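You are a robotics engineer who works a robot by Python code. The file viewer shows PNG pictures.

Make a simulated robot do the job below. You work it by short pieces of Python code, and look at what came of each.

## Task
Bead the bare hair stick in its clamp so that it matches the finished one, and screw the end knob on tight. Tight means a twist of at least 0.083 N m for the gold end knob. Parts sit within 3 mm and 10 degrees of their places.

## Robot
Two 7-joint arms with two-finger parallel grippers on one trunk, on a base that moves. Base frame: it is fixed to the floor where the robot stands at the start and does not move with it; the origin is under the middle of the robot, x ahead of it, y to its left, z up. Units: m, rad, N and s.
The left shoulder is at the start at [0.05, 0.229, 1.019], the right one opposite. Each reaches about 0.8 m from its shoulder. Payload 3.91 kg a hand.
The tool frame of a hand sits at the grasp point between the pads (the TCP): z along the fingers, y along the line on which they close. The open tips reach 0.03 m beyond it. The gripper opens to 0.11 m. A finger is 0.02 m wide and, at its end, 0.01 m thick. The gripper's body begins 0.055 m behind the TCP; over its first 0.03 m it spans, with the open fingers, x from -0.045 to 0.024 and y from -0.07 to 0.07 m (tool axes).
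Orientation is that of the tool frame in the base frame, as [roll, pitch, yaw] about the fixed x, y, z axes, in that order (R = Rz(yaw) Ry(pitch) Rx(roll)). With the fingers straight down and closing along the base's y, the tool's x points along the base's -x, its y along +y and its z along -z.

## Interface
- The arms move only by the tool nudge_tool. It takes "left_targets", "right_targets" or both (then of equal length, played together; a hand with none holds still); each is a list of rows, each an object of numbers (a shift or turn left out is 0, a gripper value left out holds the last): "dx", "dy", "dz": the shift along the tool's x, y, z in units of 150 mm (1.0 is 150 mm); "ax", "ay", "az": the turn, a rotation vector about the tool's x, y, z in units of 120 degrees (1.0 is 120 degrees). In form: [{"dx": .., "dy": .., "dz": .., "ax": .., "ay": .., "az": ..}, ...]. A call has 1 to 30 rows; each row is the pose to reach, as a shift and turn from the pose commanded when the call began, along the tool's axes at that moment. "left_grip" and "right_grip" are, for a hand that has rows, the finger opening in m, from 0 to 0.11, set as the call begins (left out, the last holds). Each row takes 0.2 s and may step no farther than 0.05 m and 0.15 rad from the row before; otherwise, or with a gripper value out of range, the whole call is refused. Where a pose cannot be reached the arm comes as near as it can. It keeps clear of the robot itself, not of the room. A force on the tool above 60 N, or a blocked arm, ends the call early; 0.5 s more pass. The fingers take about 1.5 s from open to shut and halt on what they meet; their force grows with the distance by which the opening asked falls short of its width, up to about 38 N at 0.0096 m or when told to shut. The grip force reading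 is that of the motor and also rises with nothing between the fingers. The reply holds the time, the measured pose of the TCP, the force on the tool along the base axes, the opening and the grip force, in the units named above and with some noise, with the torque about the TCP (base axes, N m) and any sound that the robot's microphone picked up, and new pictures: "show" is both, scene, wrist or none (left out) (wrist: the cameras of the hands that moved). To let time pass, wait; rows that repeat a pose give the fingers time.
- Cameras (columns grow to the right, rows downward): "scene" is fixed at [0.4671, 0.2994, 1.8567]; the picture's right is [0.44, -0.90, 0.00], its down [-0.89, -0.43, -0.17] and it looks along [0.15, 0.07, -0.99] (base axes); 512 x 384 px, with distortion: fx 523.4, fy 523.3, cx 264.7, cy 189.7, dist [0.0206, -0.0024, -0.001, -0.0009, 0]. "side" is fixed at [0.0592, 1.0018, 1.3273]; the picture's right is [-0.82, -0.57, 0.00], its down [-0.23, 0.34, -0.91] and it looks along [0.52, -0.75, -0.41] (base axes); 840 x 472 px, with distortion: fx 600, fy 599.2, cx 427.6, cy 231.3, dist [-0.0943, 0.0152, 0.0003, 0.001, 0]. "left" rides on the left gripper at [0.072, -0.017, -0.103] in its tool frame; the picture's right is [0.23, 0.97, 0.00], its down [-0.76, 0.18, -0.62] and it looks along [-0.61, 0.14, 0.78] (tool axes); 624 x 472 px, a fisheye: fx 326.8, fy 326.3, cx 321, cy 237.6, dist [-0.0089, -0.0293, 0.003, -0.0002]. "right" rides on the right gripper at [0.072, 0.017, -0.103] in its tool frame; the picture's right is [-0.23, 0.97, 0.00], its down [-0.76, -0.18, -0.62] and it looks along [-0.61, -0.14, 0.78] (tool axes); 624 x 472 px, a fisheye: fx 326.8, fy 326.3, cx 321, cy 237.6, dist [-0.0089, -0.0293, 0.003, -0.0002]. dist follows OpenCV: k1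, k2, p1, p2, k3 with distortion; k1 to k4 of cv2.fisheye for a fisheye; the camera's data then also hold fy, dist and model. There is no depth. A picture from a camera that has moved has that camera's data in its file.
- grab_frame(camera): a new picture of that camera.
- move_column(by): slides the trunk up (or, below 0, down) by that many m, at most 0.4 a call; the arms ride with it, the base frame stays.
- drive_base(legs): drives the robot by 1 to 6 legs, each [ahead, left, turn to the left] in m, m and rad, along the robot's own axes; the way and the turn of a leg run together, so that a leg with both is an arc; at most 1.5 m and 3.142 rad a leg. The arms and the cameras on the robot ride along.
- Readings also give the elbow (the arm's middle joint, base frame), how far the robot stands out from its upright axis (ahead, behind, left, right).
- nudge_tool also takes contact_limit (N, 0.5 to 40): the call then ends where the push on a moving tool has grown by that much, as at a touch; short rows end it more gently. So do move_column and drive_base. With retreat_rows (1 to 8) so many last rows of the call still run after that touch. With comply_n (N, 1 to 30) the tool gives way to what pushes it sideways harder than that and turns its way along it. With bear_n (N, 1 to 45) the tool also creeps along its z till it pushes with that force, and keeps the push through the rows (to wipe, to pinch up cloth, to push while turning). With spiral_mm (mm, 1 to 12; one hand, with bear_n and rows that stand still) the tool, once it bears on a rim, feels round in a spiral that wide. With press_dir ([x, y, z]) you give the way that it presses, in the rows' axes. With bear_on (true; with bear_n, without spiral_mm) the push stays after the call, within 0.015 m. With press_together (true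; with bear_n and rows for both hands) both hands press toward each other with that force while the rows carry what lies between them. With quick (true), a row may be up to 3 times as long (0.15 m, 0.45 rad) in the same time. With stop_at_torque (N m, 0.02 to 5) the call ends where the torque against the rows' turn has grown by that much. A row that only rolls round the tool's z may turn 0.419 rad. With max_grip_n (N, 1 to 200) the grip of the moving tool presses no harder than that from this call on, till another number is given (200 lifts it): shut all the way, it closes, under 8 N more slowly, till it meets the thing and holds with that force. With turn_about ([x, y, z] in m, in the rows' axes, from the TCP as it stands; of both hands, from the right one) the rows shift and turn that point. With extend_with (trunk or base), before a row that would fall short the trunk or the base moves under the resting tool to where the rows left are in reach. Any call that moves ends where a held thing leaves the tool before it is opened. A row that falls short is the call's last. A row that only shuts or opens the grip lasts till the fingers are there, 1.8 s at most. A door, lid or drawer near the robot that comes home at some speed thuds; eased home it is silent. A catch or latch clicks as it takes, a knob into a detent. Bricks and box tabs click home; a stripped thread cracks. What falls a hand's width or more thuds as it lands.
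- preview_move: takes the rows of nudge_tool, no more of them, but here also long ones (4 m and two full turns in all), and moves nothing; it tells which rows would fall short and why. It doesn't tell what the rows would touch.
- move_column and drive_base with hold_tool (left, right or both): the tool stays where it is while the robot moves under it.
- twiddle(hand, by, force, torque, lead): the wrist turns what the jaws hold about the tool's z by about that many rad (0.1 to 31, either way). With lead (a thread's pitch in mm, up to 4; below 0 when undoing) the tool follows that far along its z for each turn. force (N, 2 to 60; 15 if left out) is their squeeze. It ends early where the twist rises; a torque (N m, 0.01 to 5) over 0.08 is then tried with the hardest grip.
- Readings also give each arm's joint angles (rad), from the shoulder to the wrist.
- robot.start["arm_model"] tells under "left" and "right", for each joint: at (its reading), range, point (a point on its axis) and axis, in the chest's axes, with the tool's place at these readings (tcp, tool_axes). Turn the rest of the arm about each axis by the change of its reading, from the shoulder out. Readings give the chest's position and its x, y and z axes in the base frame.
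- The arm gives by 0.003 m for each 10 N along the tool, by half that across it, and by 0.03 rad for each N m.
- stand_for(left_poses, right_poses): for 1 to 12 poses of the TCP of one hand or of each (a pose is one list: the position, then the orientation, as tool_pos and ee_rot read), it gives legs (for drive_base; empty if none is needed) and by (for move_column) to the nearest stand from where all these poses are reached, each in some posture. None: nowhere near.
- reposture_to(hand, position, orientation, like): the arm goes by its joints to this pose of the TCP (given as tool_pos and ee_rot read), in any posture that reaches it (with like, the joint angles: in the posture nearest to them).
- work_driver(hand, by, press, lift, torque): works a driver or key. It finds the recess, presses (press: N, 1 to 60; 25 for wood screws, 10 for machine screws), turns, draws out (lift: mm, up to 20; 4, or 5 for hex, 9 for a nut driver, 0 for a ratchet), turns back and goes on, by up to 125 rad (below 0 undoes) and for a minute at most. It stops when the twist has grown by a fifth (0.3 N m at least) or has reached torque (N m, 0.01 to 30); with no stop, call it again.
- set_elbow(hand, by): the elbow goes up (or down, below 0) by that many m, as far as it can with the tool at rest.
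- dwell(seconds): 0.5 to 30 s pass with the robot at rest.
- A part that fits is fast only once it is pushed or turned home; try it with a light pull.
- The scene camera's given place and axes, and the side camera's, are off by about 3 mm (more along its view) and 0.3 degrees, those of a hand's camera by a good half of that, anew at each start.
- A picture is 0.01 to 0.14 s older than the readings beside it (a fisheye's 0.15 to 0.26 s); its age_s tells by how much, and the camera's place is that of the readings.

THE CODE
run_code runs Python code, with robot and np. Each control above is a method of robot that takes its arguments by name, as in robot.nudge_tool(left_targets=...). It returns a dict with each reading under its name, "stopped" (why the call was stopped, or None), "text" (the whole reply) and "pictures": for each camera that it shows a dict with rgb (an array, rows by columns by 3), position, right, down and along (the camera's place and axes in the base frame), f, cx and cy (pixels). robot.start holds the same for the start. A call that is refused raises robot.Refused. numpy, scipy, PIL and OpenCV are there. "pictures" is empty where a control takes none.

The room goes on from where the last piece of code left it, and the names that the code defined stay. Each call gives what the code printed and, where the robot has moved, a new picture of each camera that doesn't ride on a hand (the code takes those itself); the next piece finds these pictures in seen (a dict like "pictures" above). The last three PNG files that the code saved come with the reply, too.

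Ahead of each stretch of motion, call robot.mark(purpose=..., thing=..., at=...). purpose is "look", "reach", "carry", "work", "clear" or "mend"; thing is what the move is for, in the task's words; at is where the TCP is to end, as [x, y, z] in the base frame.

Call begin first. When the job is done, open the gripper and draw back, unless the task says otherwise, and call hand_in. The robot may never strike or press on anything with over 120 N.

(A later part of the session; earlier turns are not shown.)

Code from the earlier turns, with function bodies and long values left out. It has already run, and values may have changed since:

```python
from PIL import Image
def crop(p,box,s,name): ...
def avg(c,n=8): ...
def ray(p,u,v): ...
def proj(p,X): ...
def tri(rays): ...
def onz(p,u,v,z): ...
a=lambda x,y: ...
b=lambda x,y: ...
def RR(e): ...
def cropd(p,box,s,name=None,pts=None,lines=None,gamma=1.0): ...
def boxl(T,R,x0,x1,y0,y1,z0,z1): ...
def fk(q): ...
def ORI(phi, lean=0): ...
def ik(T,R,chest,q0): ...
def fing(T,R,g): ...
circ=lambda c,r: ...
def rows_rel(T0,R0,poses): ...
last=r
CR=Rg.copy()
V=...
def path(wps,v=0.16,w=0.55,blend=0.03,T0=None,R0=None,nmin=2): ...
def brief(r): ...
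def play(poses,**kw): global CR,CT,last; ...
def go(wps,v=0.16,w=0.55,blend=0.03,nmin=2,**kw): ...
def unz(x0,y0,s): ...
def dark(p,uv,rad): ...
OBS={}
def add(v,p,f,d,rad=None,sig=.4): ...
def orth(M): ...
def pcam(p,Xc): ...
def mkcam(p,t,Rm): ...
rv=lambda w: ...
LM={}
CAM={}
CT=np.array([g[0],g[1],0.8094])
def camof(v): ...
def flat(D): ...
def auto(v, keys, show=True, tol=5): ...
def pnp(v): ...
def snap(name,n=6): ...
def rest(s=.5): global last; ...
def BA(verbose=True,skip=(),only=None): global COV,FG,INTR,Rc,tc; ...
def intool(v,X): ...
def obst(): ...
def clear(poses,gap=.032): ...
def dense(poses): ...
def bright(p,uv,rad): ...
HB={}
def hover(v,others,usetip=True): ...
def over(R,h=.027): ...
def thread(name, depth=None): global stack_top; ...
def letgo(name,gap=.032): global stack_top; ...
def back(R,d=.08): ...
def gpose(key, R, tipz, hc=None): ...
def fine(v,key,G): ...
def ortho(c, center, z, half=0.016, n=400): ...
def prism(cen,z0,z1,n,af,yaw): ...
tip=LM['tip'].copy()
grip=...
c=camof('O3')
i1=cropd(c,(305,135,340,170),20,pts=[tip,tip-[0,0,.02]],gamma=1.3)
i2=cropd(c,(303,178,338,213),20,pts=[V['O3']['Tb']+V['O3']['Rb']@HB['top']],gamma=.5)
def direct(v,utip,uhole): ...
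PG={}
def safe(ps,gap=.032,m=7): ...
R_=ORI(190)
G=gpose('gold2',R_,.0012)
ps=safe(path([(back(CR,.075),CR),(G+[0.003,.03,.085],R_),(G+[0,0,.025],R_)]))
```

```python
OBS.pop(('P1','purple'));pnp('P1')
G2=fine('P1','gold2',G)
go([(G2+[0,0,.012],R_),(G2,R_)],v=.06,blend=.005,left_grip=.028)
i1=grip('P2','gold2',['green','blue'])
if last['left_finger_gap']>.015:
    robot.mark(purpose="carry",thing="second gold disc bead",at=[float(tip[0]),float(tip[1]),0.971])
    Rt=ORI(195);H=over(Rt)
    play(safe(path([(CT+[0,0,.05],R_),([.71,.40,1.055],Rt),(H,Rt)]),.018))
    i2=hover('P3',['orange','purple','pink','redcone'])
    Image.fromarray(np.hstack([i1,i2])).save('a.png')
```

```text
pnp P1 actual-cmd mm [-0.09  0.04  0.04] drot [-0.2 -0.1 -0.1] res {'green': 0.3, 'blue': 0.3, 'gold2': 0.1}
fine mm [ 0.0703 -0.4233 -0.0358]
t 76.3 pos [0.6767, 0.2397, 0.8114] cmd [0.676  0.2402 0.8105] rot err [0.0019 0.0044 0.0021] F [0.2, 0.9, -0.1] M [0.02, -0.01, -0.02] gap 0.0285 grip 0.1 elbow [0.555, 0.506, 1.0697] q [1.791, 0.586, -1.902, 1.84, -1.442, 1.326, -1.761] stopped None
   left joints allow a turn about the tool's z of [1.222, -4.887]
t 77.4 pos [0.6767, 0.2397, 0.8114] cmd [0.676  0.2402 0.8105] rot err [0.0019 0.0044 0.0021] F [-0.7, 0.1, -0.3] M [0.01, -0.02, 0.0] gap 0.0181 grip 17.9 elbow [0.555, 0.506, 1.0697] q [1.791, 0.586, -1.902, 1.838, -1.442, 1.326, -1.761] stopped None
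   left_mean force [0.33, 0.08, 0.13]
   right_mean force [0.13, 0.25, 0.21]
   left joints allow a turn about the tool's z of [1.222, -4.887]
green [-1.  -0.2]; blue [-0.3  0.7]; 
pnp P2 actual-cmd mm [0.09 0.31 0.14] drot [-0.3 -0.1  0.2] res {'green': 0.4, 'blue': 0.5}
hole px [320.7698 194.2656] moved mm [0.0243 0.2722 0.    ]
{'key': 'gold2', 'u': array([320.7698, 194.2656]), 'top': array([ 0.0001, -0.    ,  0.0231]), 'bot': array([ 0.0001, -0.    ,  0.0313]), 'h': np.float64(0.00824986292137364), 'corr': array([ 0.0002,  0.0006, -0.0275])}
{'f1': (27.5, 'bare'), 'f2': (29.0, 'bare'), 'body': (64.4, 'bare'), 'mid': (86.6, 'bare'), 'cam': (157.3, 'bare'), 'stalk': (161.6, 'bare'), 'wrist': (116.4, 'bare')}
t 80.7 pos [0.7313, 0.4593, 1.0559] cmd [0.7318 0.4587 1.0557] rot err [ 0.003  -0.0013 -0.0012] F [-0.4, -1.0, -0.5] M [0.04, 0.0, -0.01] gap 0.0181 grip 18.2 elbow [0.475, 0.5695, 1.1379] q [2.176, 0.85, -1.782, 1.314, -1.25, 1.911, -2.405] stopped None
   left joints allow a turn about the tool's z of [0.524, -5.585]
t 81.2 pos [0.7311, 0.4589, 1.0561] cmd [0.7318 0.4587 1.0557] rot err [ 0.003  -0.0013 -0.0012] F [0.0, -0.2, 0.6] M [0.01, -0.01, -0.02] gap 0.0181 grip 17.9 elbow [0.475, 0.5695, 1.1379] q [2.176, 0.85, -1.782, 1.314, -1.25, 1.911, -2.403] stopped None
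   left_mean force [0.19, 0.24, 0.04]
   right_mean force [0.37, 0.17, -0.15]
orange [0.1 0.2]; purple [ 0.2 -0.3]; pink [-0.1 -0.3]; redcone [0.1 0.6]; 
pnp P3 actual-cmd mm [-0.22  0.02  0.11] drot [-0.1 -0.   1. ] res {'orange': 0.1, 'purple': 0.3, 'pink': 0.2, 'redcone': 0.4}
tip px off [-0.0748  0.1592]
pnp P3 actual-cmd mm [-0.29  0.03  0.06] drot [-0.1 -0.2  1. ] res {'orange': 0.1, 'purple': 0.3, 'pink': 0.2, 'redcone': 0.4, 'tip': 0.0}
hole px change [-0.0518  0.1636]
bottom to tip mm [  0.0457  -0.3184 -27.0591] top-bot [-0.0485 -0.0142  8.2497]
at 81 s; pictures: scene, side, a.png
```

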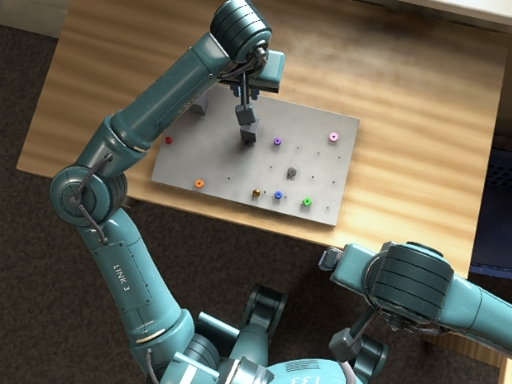

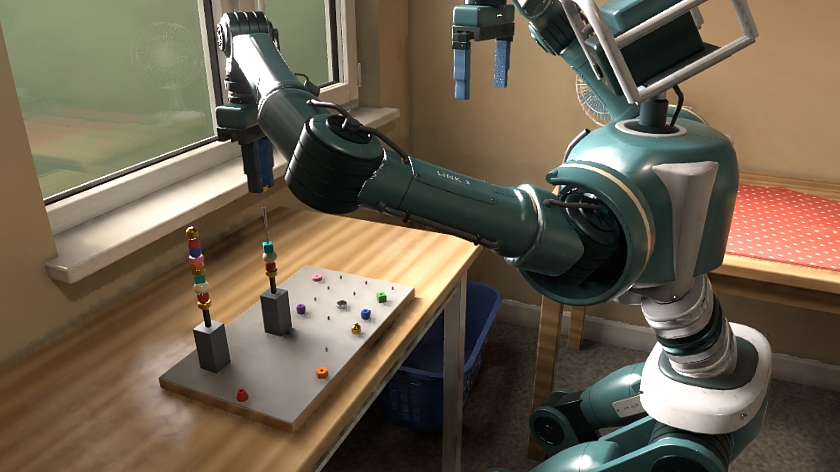

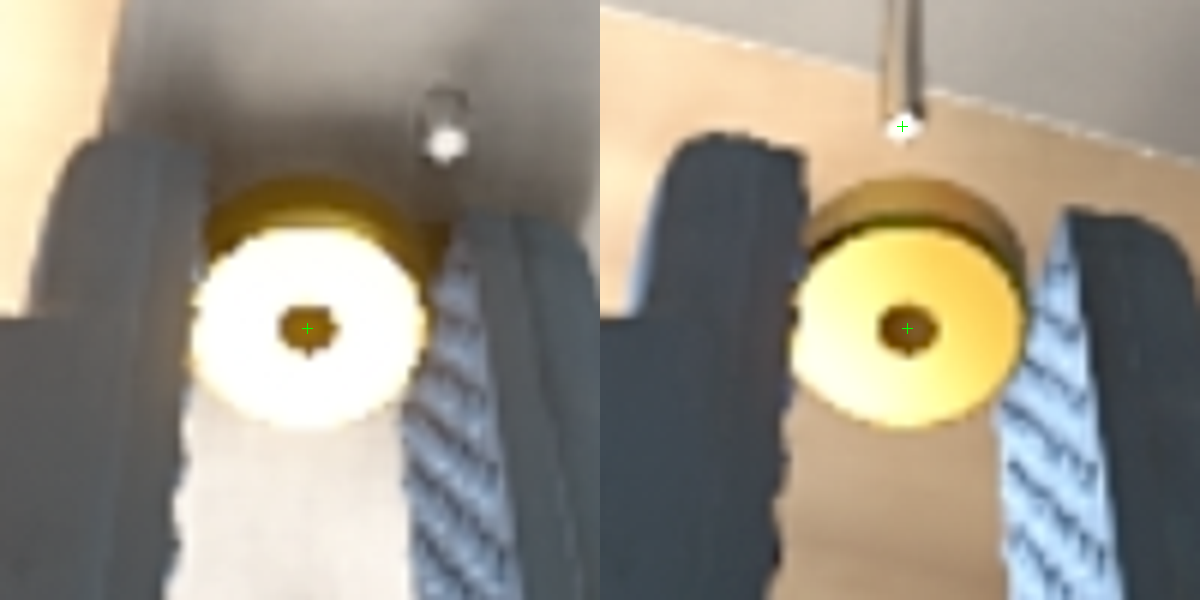

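```python
if thread("second gold disc bead"):
    letgo("second gold disc bead",.032)
    cropd(avg('left'),(200,40,560,340),3,'c.png')
    R_=ORI(212);G=gpose('orange',R_,.002)
    ps=safe(path([(back(CR,.075),CR),(G+[0.015,-.012,.08],R_),(G+[0,0,.025],R_)]))
    robot.mark(purpose="reach",thing="orange hex bead",at=G.tolist())
    play(ps);rest()
    snap('Q1');auto('Q1',['orange','blue','redcone'])
    cropd(camof('Q1'),(0,0,624,400),2.25,'a.png',pts=[LM[k] for k in ('orange','blue','redcone','knob','green')])
```

```text
t 85.6 pos [0.7316, 0.4581, 0.9705] cmd [0.7319 0.4584 0.9713] rot err [ 0.003  -0.0013  0.0008] F [-0.5, -0.1, -0.5] M [0.0, 0.01, 0.04] gap 0.0181 grip 18.3 elbow [0.4689, 0.5887, 1.104] q [2.04, 0.948, -1.801, 1.487, -1.318, 1.749, -2.347] stopped None
   left joints allow a turn about the tool's z of [0.524, -5.411]
t 86.2 pos [0.7307, 0.4576, 0.9725] cmd [0.7319 0.4584 0.9713] rot err [ 0.003  -0.0013  0.0008] F [0.1, -0.2, 0.2] M [-0.01, -0.01, -0.01] gap 0.032 grip 0.0 elbow [0.4689, 0.5887, 1.104] q [2.04, 0.946, -1.801, 1.487, -1.316, 1.749, -2.347] stopped None
   left_mean force [0.03, 0.01, 0.11]
   right_mean force [0.19, -0.07, -0.11]
   left joints allow a turn about the tool's z of [0.524, -5.411]
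{'f1': (5.2, 'bare'), 'f2': (5.5, 'bare'), 'body': (28.3, 'bare'), 'mid': (27.2, 'bare'), 'cam': (85.0, 'bare'), 'stalk': (83.6, 'bare'), 'wrist': (67.1, 'bare')}
t 88.7 pos [0.5864, 0.5068, 0.838] cmd [0.587  0.5064 0.8363] rot err [ 0.0005  0.0003 -0.0039] F [0.4, -0.2, -0.4] M [0.03, 0.01, 0.04] gap 0.032 grip 0.0 elbow [0.328, 0.6581, 1.0249] q [1.927, 1.511, -1.909, 2.11, -1.543, 1.576, -1.993] stopped None
   left joints allow a turn about the tool's z of [0.873, -4.887]
t 89.2 pos [0.5865, 0.5069, 0.8379] cmd [0.587  0.5064 0.8363] rot err [ 0.0005  0.0003 -0.0039] F [-0.2, -0.2, -0.7] M [0.01, 0.01, 0.05] gap 0.032 grip 0.1 elbow [0.328, 0.6581, 1.0249] q [1.927, 1.511, -1.909, 2.11, -1.543, 1.576, -1.993] stopped None
   left_mean force [-0.38, 0.28, 0.13]
   right_mean force [-0.04, -0.21, 0.43]
orange [ 0.8 -0.5]; blue [ 0.3 -0.6]; redcone [ 0.3 -6.4]; 
pnp Q1 actual-cmd mm [0.28 0.11 0.56] drot [ 0.1 -0.1 -0. ] res {'orange': 0.1, 'blue': 0.0}
at 89 s; pictures: scene, side, c.png, a.png
```

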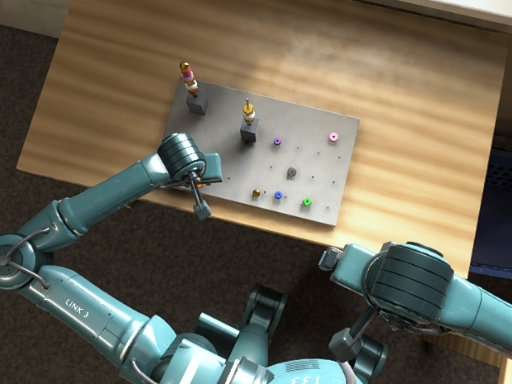

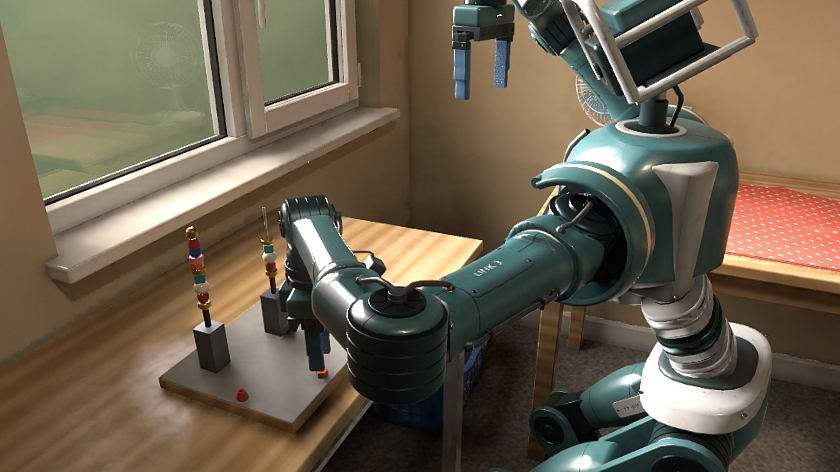

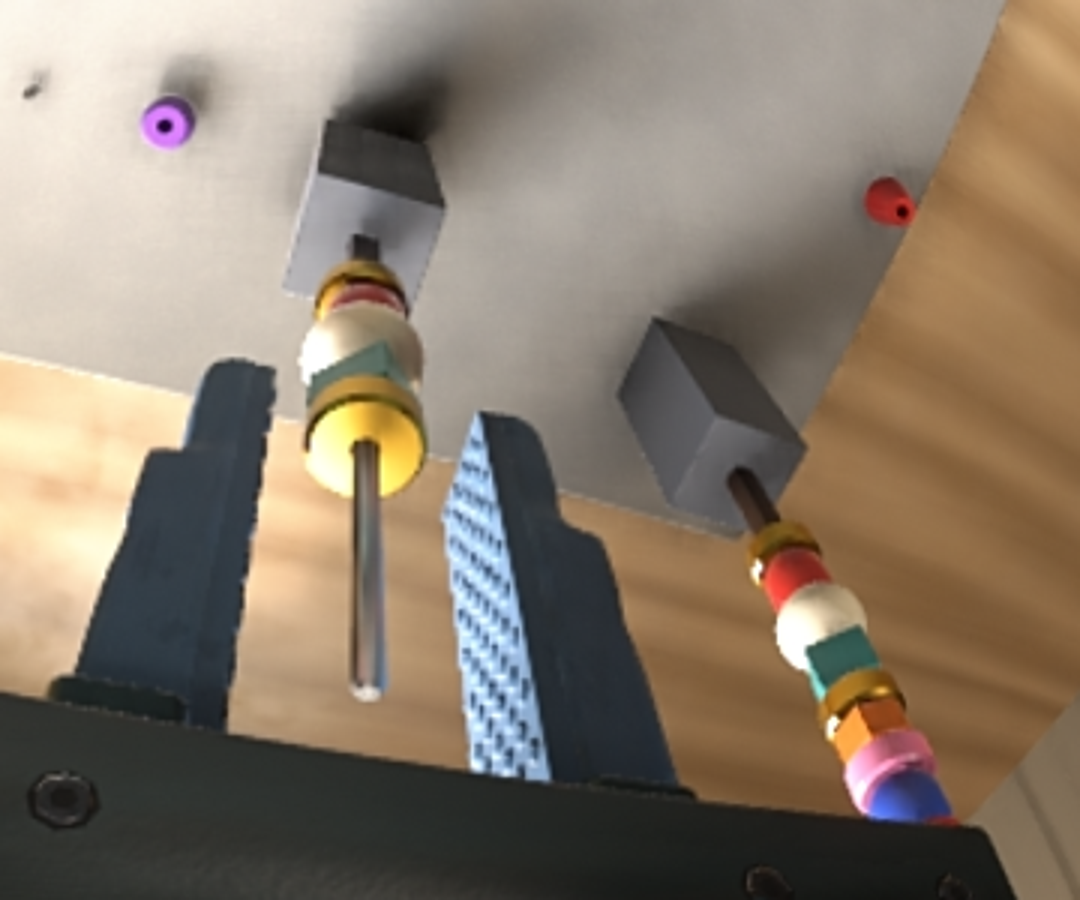

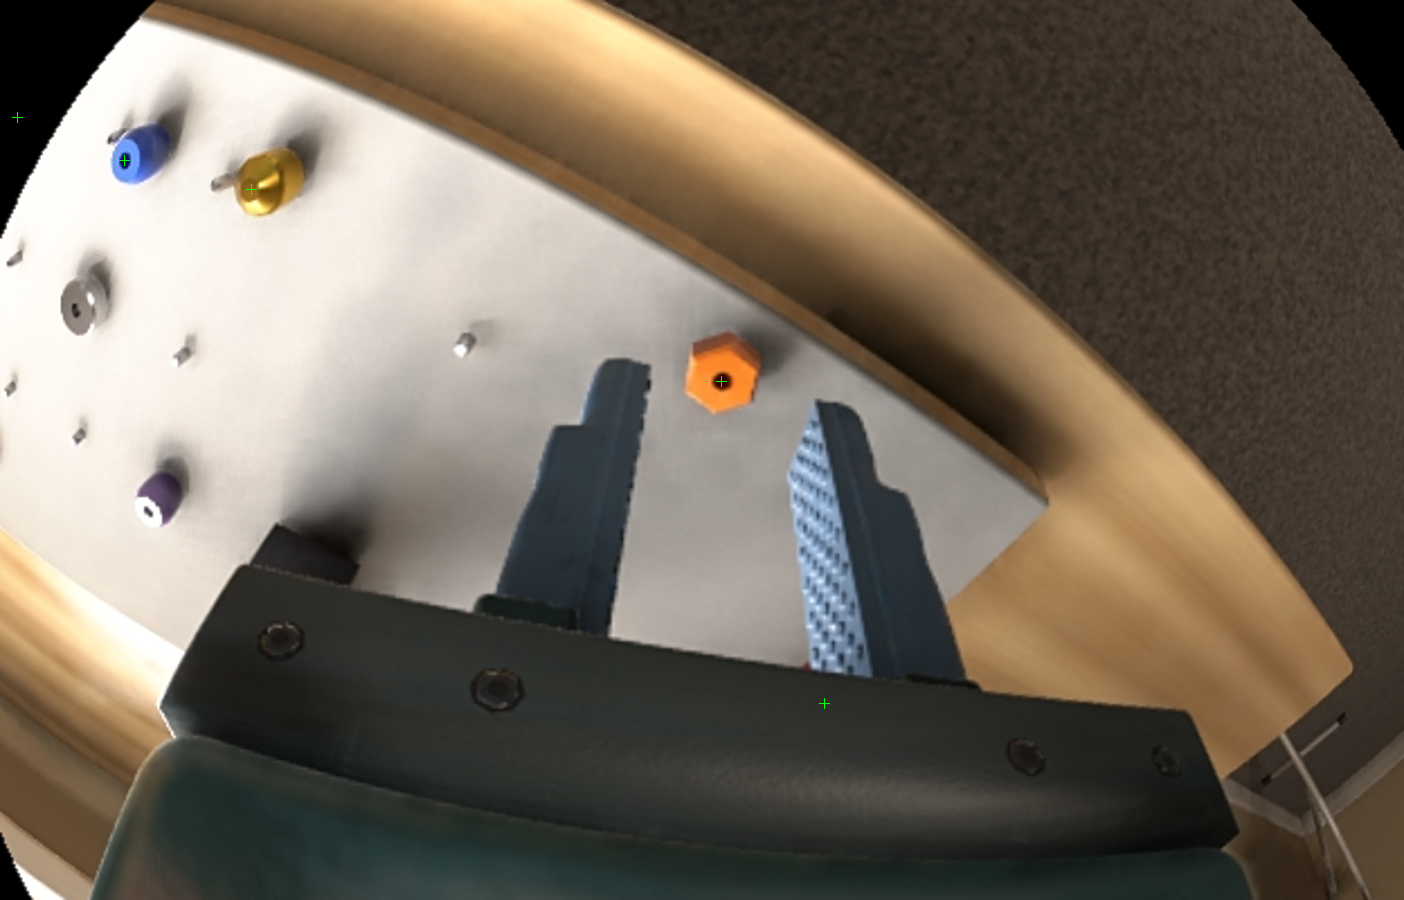

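```python
auto('Q1',['purple'],tol=1.5)
G2=fine('Q1','orange',G)
go([(G2+[0,0,.012],R_),(G2,R_)],v=.06,blend=.005,left_grip=.027)
i1=grip('Q2','orange',['purple','blue'])
if last['left_finger_gap']>.013:
    robot.mark(purpose="carry",thing="orange hex bead",at=[float(tip[0]),float(tip[1]),0.98])
    Rt=ORI(189);H=over(Rt)
    play(safe(path([(CT+[0,0,.05],R_),([.675,.477,1.055],Rt),(H,Rt)]),.016))
    i2=hover('Q3',['purple','pink','redcone'])
    Image.fromarray(np.hstack([i1,i2])).save('a.png')
```

```text
purple [ 0.  -0.1]; 
pnp Q1 actual-cmd mm [0.27 0.11 0.59] drot [ 0.  -0.1  0. ] res {'orange': 0.1, 'blue': 0.1, 'purple': 0.1}
fine mm [-0.4104 -0.4902 -0.5872]
t 90.4 pos [0.5878, 0.5068, 0.8109] cmd [0.5865 0.5059 0.8107] rot err [ 0.0005  0.0003 -0.0039] F [0.7, -0.4, -0.8] M [0.01, -0.01, 0.0] gap 0.0267 grip 0.2 elbow [0.3272, 0.6552, 1.0224] q [1.869, 1.511, -1.939, 2.112, -1.59, 1.501, -1.99] stopped None
   left joints allow a turn about the tool's z of [0.873, -4.887]
t 91.6 pos [0.5879, 0.5069, 0.8109] cmd [0.5865 0.5059 0.8107] rot err [ 0.0005  0.0003 -0.0039] F [-0.1, -0.4, 0.4] M [0.0, 0.0, 0.0] gap 0.0171 grip 18.2 elbow [0.3257, 0.6578, 1.0235] q [1.869, 1.511, -1.939, 2.112, -1.59, 1.501, -1.99] stopped None
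   left_mean force [-0.15, 0.32, -0.09]
   right_mean force [0.01, -0.12, -0.06]
   left joints allow a turn about the tool's z of [0.873, -4.887]
purple [0.2 0.6]; blue [-0.2  0.9]; 
pnp Q2 actual-cmd mm [ 0.14  0.12 -0.05] drot [ 0.1 -0.  -0.3] res {'purple': 0.1, 'blue': 0.1}
hole px [320.1422 196.7417] moved mm [ 0.0602 -0.1034  0.    ]
{'key': 'orange', 'u': array([320.1422, 196.7417]), 'top': array([-0.0001, -0.0003,  0.0213]), 'bot': array([-0.0001, -0.0003,  0.0314]), 'h': np.float64(0.010110146718237512), 'corr': array([ 0.    , -0.0003, -0.0271])}
{'f1': (29.0, 'bare'), 'f2': (27.8, 'bare'), 'body': (59.1, 'bare'), 'mid': (53.6, 'bare'), 'cam': (152.0, 'bare'), 'stalk': (133.4, 'bare'), 'wrist': (81.9, 'bare')}
t 94.6 pos [0.7313, 0.4595, 1.0559] cmd [0.7316 0.4589 1.0558] rot err [-0.0029  0.0016 -0.0005] F [0.7, -0.2, 0.5] M [0.0, 0.02, 0.0] gap 0.017 grip 18.1 elbow [0.4737, 0.5701, 1.1347] q [2.15, 0.855, -1.737, 1.311, -1.269, 1.932, -2.506] stopped None
   left joints allow a turn about the tool's z of [0.524, -5.585]
t 95.1 pos [0.7312, 0.4595, 1.0557] cmd [0.7316 0.4589 1.0558] rot err [-0.0009  0.0019 -0.0005] F [-0.2, 0.4, -0.7] M [-0.02, -0.03, 0.05] gap 0.017 grip 18.0 elbow [0.4737, 0.5701, 1.1347] q [2.15, 0.855, -1.737, 1.312, -1.269, 1.93, -2.506] stopped None
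   left_mean force [-0.16, -0.23, 0.32]
   right_mean force [-0.24, -0.34, -0.23]
purple [-0.1 -0.5]; pink [-0.1 -0.7]; redcone [-0.2 -0.4]; 
pnp Q3 actual-cmd mm [0.23 0.47 0.19] drot [ 0.2 -0.4  0.4] res {'purple': 0.0, 'pink': 0.2, 'redcone': 0.1}
tip px off [-0.5765  0.4768]
pnp Q3 actual-cmd mm [-0.06  0.66  0.08] drot [-0.1 -1.   0.4] res {'purple': 0.2, 'pink': 0.3, 'redcone': 0.1, 'tip': 0.1}
hole px change [0.3854 0.2817]
bottom to tip mm [ -0.1086  -0.826  -27.0753] top-bot [ 0.0082  0.0171 10.1101]
at 95 s; pictures: scene, side, a.png
```

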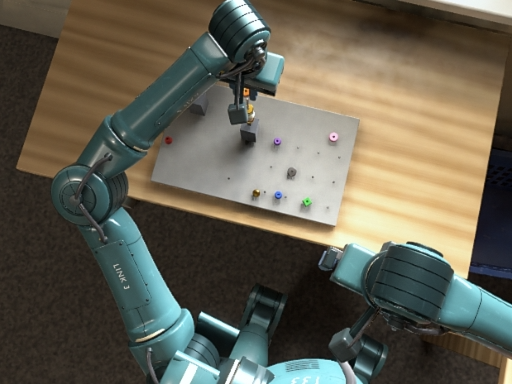

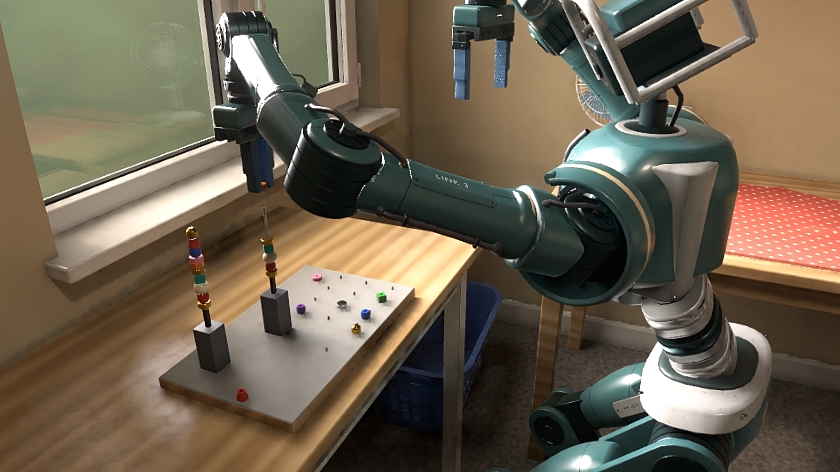

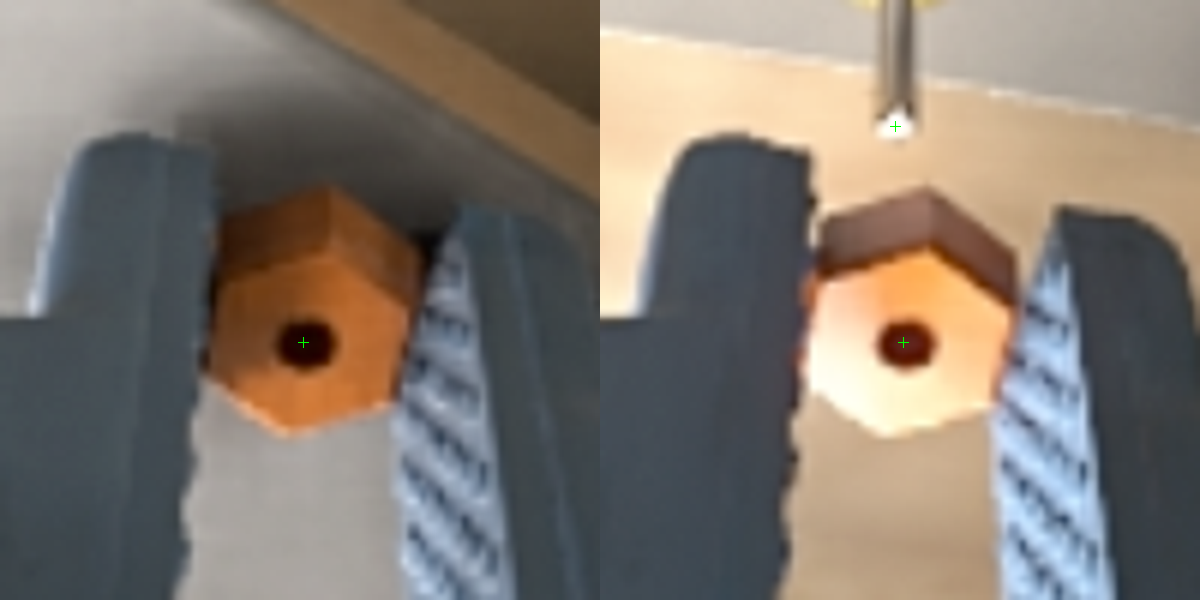

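```python
if thread("orange hex bead"):
    letgo("orange hex bead",.032)
    cropd(avg('left'),(200,40,560,340),3,'c.png')
    R_=ORI(195);G=gpose('pink',R_,.0012)
    ps=safe(path([(back(CR,-.052)+[0,0,.005],CR),(G+[0.0,.025,.11],R_),(G+[0,0,.025],R_)],blend=.02))
    robot.mark(purpose="reach",thing="pink disc bead",at=G.tolist())
    play(ps);rest()
    snap('R1');auto('R1',['pink','purple'])
    cropd(camof('R1'),(0,0,624,400),2.25,'a.png',pts=[LM[k] for k in ('pink','purple','silver','bc3','cA0','cA1','cA4')])
```

```text
t 99.1 pos [0.7307, 0.4585, 0.9801] cmd [0.7314 0.458  0.9796] rot err [-0.0009  0.0019 -0.0005] F [-0.8, 1.0, 0.0] M [0.0, 0.03, 0.04] gap 0.017 grip 18.9 elbow [0.4661, 0.589, 1.1069] q [2.047, 0.942, -1.784, 1.477, -1.311, 1.77, -2.456] stopped None
   left joints allow a turn about the tool's z of [0.524, -5.585]
t 99.7 pos [0.7307, 0.4584, 0.9801] cmd [0.7314 0.458  0.9796] rot err [-0.0009  0.0019 -0.0005] F [0.9, -0.5, 0.9] M [0.0, 0.0, 0.01] gap 0.0322 grip 0.0 elbow [0.4661, 0.589, 1.1069] q [2.047, 0.942, -1.784, 1.477, -1.311, 1.77, -2.456] stopped None
   left_mean force [0.05, -0.08, -0.03]
   right_mean force [0.14, -0.02, 0.13]
   left joints allow a turn about the tool's z of [0.524, -5.585]
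{'f1': (4.7, 'bare'), 'f2': (5.4, 'bare'), 'body': (23.1, 'bare'), 'mid': (36.6, 'bare'), 'cam': (69.4, 'bare'), 'stalk': (82.4, 'bare'), 'wrist': (73.0, 'bare')}
t 102.5 pos [0.8003, 0.296, 0.8349] cmd [0.8007 0.296  0.8355] rot err [-0.0026  0.0035 -0.0002] F [-0.2, -0.6, 0.2] M [-0.03, -0.01, 0.0] gap 0.0322 grip 0.0 elbow [0.5689, 0.4849, 1.0634] q [1.751, 0.504, -1.854, 1.285, -1.361, 1.431, -2.136] stopped None
   left joints allow a turn about the tool's z of [0.873, -5.236]
t 103.0 pos [0.8003, 0.2959, 0.8353] cmd [0.8007 0.296  0.8355] rot err [-0.004   0.001  -0.0002] F [0.5, -0.7, -0.3] M [-0.01, -0.03, 0.02] gap 0.0322 grip 0.1 elbow [0.5689, 0.4849, 1.0634] q [1.751, 0.504, -1.854, 1.286, -1.361, 1.431, -2.138] stopped None
   left_mean force [0.23, -0.1, 0.45]
   right_mean force [0.26, -0.21, -0.03]
pink [0.7 1.8]; purple [-0.5  1.4]; 
pnp R1 actual-cmd mm [-0.92 -0.75  0.08] drot [ 0.1  0.2 -0. ] res {'pink': 0.2, 'purple': 0.2}
at 103 s; pictures: scene, side, c.png, a.png
```

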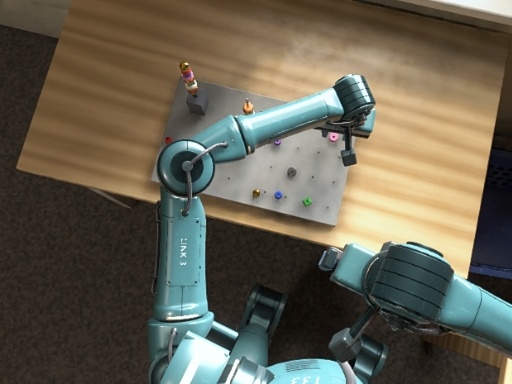

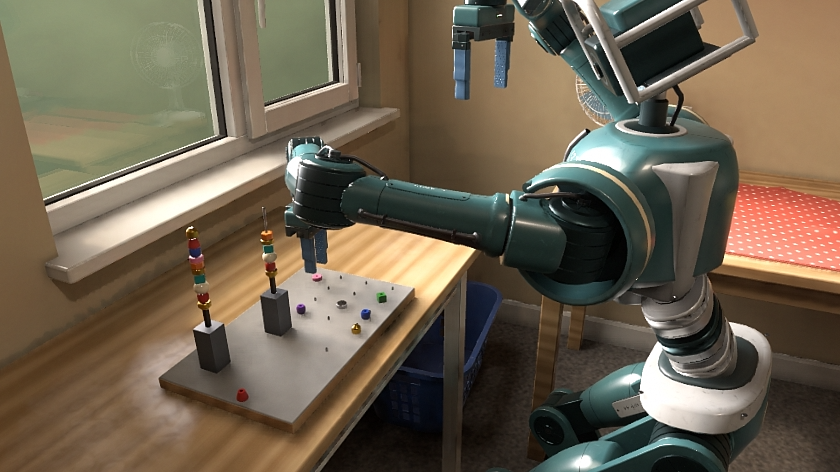

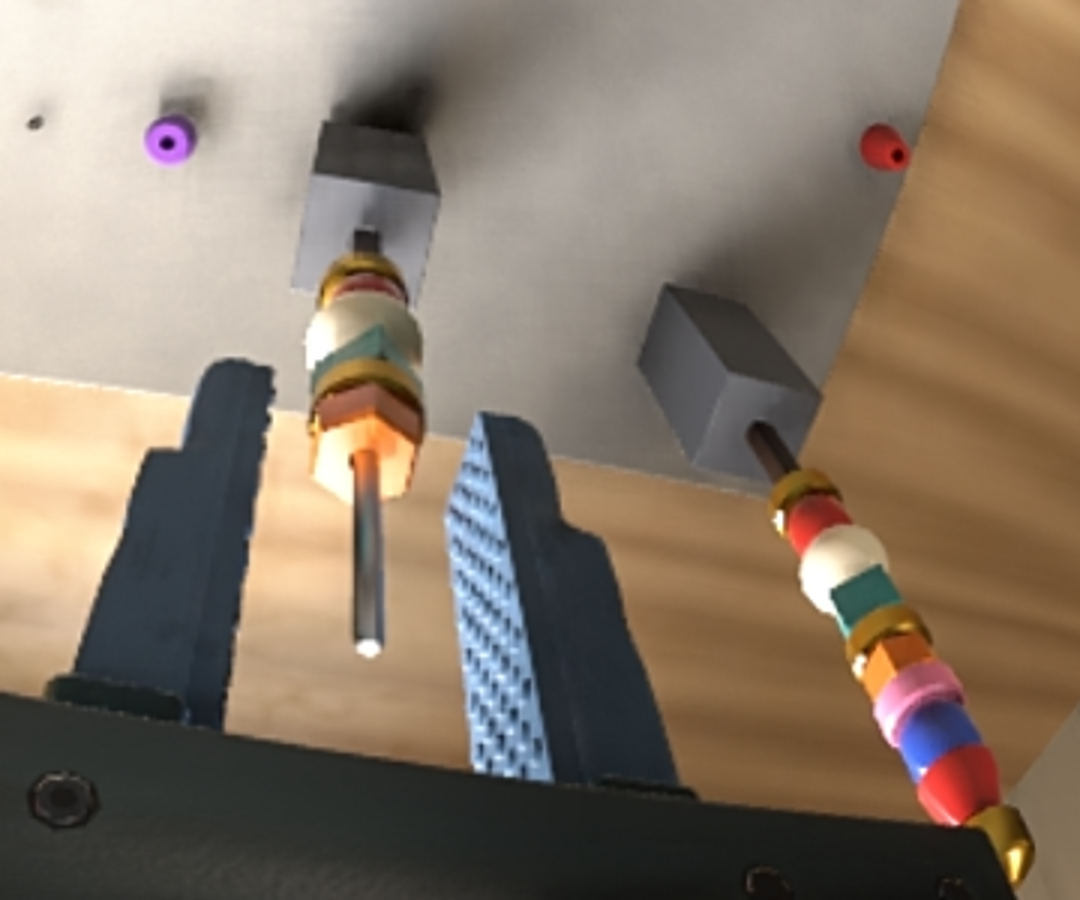

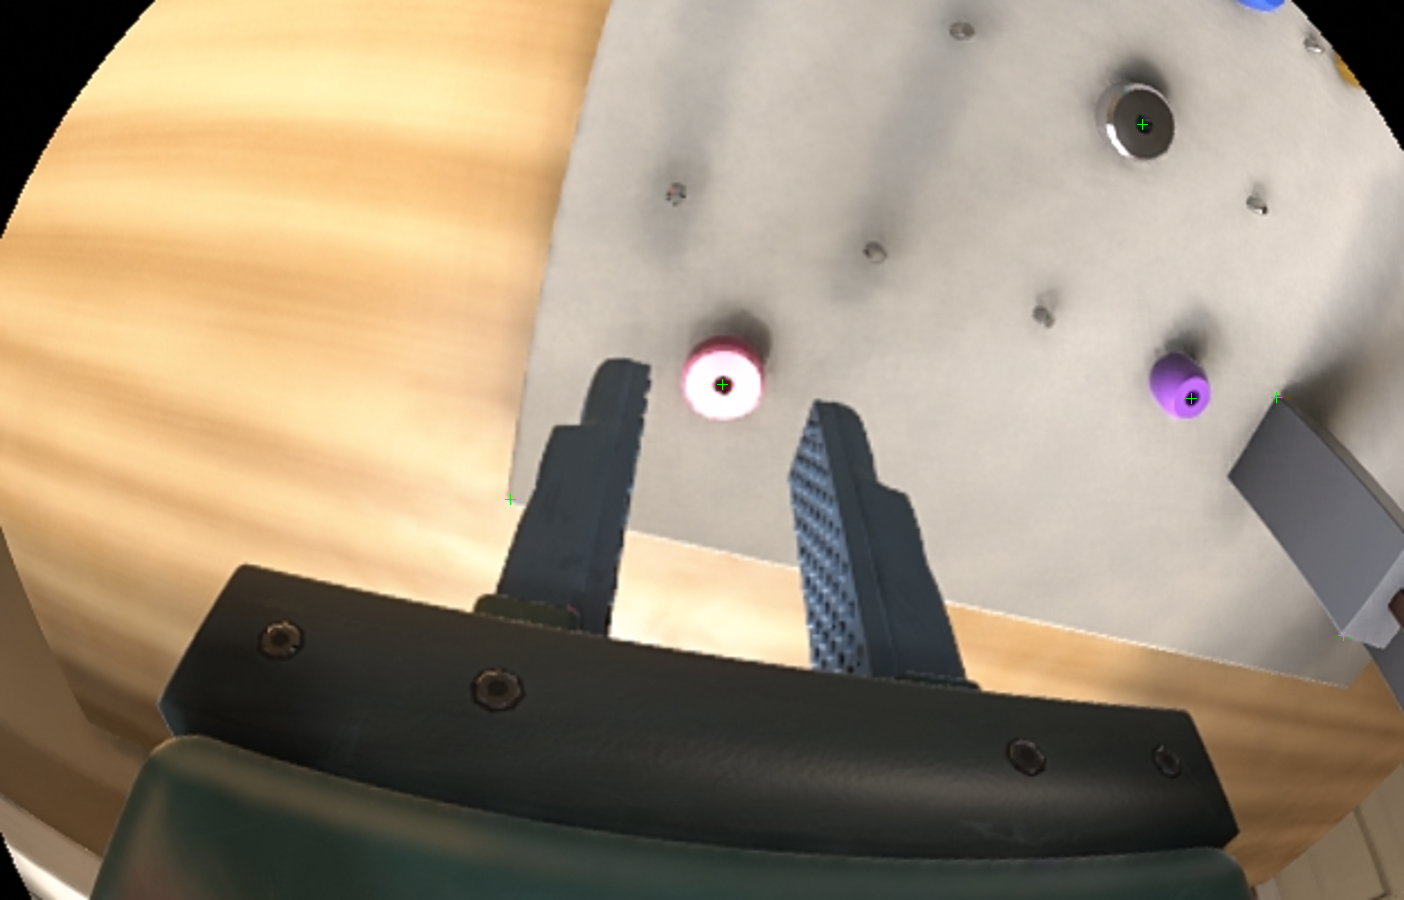

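```python
LM['pink'][2]=0.7871
G2=fine('R1','pink',G)
go([(G2+[0,0,.012],R_),(G2,R_)],v=.06,blend=.005,left_grip=.028)
i1=grip('R2','pink',['purple'],V['R1']['Tb']-V['R1']['CT'])
if last['left_finger_gap']>.014:
    robot.mark(purpose="carry",thing="pink disc bead",at=[float(tip[0]),float(tip[1]),0.99])
    OFF=np.array([.0001,-.0002,0]);Rt=ORI(195);H=over(Rt)
    play(safe(path([(CT+[0,0,.05],R_),([.755,.405,1.055],Rt),(H,Rt)]),.018))
    i2=hover('R3',['purple','redcone'])
    Image.fromarray(np.hstack([i1,i2])).save('a.png')
```

```text
fine mm [ 0.6498  0.3547 -0.0769]
t 104.3 pos [0.8017, 0.2966, 0.8117] cmd [0.8014 0.2963 0.8104] rot err [-0.0021  0.0015 -0.0002] F [0.6, -0.2, 0.7] M [-0.02, 0.0, 0.0] gap 0.028 grip 0.0 elbow [0.5697, 0.4824, 1.0494] q [1.709, 0.499, -1.864, 1.272, -1.384, 1.391, -2.143] stopped None
   left joints allow a turn about the tool's z of [0.873, -5.236]
t 105.5 pos [0.8014, 0.2965, 0.8116] cmd [0.8014 0.2963 0.8104] rot err [-0.0021  0.0015 -0.0002] F [-0.6, -0.2, -0.6] M [-0.01, 0.01, -0.01] gap 0.0179 grip 18.5 elbow [0.5706, 0.4821, 1.0515] q [1.707, 0.499, -1.864, 1.274, -1.386, 1.391, -2.142] stopped None
   left_mean force [-0.1, 0.07, -0.01]
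   right_mean force [0.23, 0.04, 0.2]
   left joints allow a turn about the tool's z of [0.873, -5.236]
purple [-0.1 -2.6]; 
pnp R2 actual-cmd mm [-0.03 -0.24  0.75] drot [ 0.2  0.1 -0.3] res {'purple': 0.2}
hole px [321.6287 190.7639] moved mm [-0.71   0.169  0.   ]
{'key': 'pink', 'u': array([321.6287, 190.7639]), 'top': array([0.0014, 0.0001, 0.0241]), 'bot': array([0.0014, 0.0001, 0.0319]), 'h': np.float64(0.007800000000000029), 'corr': array([-0.0001, -0.0008, -0.0271])}
{'f1': (27.5, 'bare'), 'f2': (29.7, 'bare'), 'body': (46.2, 'bare'), 'mid': (83.5, 'bare'), 'cam': (130.7, 'bare'), 'stalk': (128.3, 'bare'), 'wrist': (94.6, 'bare')}
t 108.6 pos [0.733, 0.4582, 1.0576] cmd [0.733  0.4585 1.0563] rot err [-0.004   0.001  -0.0002] F [-0.2, -0.1, 0.1] M [-0.03, 0.03, -0.01] gap 0.0179 grip 18.2 elbow [0.471, 0.5667, 1.1469] q [2.211, 0.838, -1.845, 1.302, -1.215, 1.887, -2.421] stopped None
   left joints allow a turn about the tool's z of [0.524, -5.585]
t 109.1 pos [0.7329, 0.4583, 1.0577] cmd [0.733  0.4585 1.0563] rot err [-0.004   0.001  -0.0002] F [0.5, 0.0, 0.4] M [-0.02, 0.01, 0.02] gap 0.0179 grip 18.6 elbow [0.471, 0.5667, 1.1469] q [2.211, 0.84, -1.843, 1.302, -1.216, 1.887, -2.419] stopped None
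   left_mean force [0.03, -0.13, 0.12]
   right_mean force [-0.18, -0.27, 0.32]
purple [-0.7 -0.4]; redcone [-0.6 -0.5]; 
pnp R3 actual-cmd mm [0.02 0.53 0.59] drot [ 0.6 -0.  -0.1] res {'purple': 0.1, 'redcone': 0.1}
tip px off [0.6504 0.6574]
pnp R3 actual-cmd mm [-0.06  0.09  0.41] drot [ 1.5 -0.1 -0.2] res {'purple': 0.3, 'redcone': 0.3, 'tip': 0.1}
hole px change [-0.1523  0.1198]
bottom to tip mm [ -0.0109   0.1826 -27.4139] top-bot [-0.0058  0.0049  7.8   ]
at 109 s; pictures: scene, side, a.png
```

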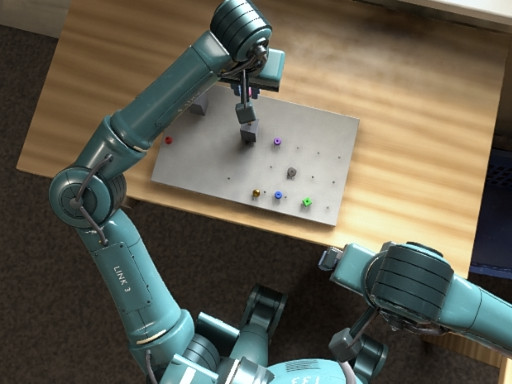

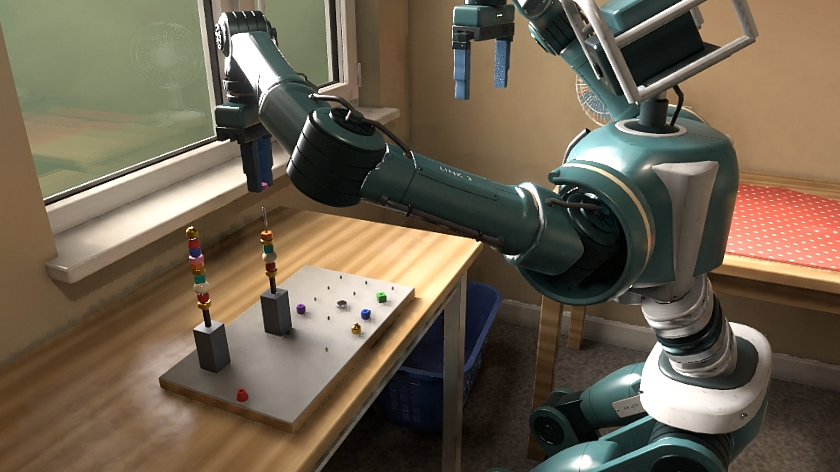

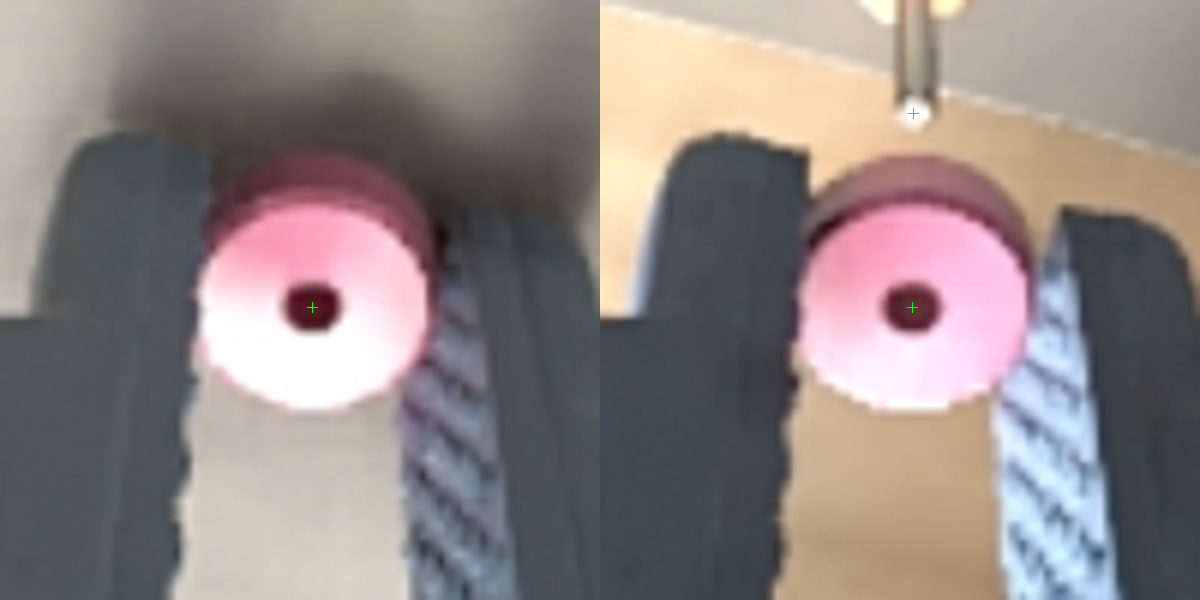

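```python
if thread("pink disc bead"):
    letgo("pink disc bead",.032)
    cropd(avg('left'),(200,40,560,340),3,'c.png')
    R_=ORI(268);G=gpose('blue',R_,.0025)
    ps=safe(path([(back(CR,.06),CR),(G+[0.004,.012,.085],ORI(262)),(G+[0,0,.027],R_)],w=.8,blend=.02))
    robot.mark(purpose="reach",thing="blue barrel bead",at=G.tolist())
    play(ps);rest()
    snap('S1');auto('S1',['blue','green'])
    cropd(camof('S1'),(0,0,624,400),2.25,'a.png',pts=[LM[k] for k in ('blue','green','purple','silver','knob','cA0','cA1','cA4')])
```

```text
t 112.7 pos [0.7324, 0.4578, 0.9903] cmd [0.733  0.4587 0.9898] rot err [-0.004   0.001  -0.0002] F [0.0, -0.1, 0.5] M [0.04, 0.0, 0.01] gap 0.0178 grip 18.8 elbow [0.4656, 0.5871, 1.1197] q [2.11, 0.922, -1.857, 1.45, -1.269, 1.759, -2.372] stopped None
   left joints allow a turn about the tool's z of [0.524, -5.411]
t 113.3 pos [0.7324, 0.4578, 0.9903] cmd [0.733  0.4587 0.9898] rot err [-0.004   0.001  -0.0002] F [-0.4, 0.2, -0.3] M [0.01, 0.01, 0.0] gap 0.0327 grip 0.2 elbow [0.4656, 0.5871, 1.1197] q [2.11, 0.922, -1.857, 1.45, -1.269, 1.759, -2.37] stopped None
   left_mean force [-0.26, -0.38, -0.14]
   right_mean force [0.3, -0.25, 0.45]
   left joints allow a turn about the tool's z of [0.524, -5.411]
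{'f1': (5.3, 'bare'), 'f2': (5.6, 'bare'), 'body': (46.8, 'bare'), 'mid': (36.8, 'bare'), 'cam': (98.6, 'bare'), 'stalk': (100.9, 'bare'), 'wrist': (68.5, 'bare')}
t 116.6 pos [0.6375, 0.3488, 0.8393] cmd [0.6367 0.3481 0.8388] rot err [ 0.004   0.0004 -0.0023] F [0.4, -0.3, 0.7] M [0.0, 0.03, -0.01] gap 0.0327 grip 0.1 elbow [0.4722, 0.5897, 1.095] q [2.016, 0.942, -2.07, 2.068, -1.403, 1.34, -0.567] stopped None
   left joints allow a turn about the tool's z of [2.443, -3.665]
t 117.1 pos [0.6377, 0.3485, 0.8394] cmd [0.6367 0.3481 0.8388] rot err [ 0.002   0.0005 -0.0023] F [0.0, 0.6, 0.7] M [0.03, 0.0, 0.0] gap 0.0327 grip 0.1 elbow [0.4722, 0.5897, 1.095] q [2.016, 0.941, -2.07, 2.068, -1.403, 1.34, -0.567] stopped None
   left_mean force [-0.13, 0.16, 0.02]
   right_mean force [0.25, 0.05, 0.05]
blue [-0.4  0.6]; green [-0.1 -0.3]; 
pnp S1 actual-cmd mm [ 0.23  0.2  -0.34] drot [-0.   0.   0.2] res {'blue': 0.3, 'green': 0.2}
at 117 s; pictures: scene, side, c.png, a.png
```

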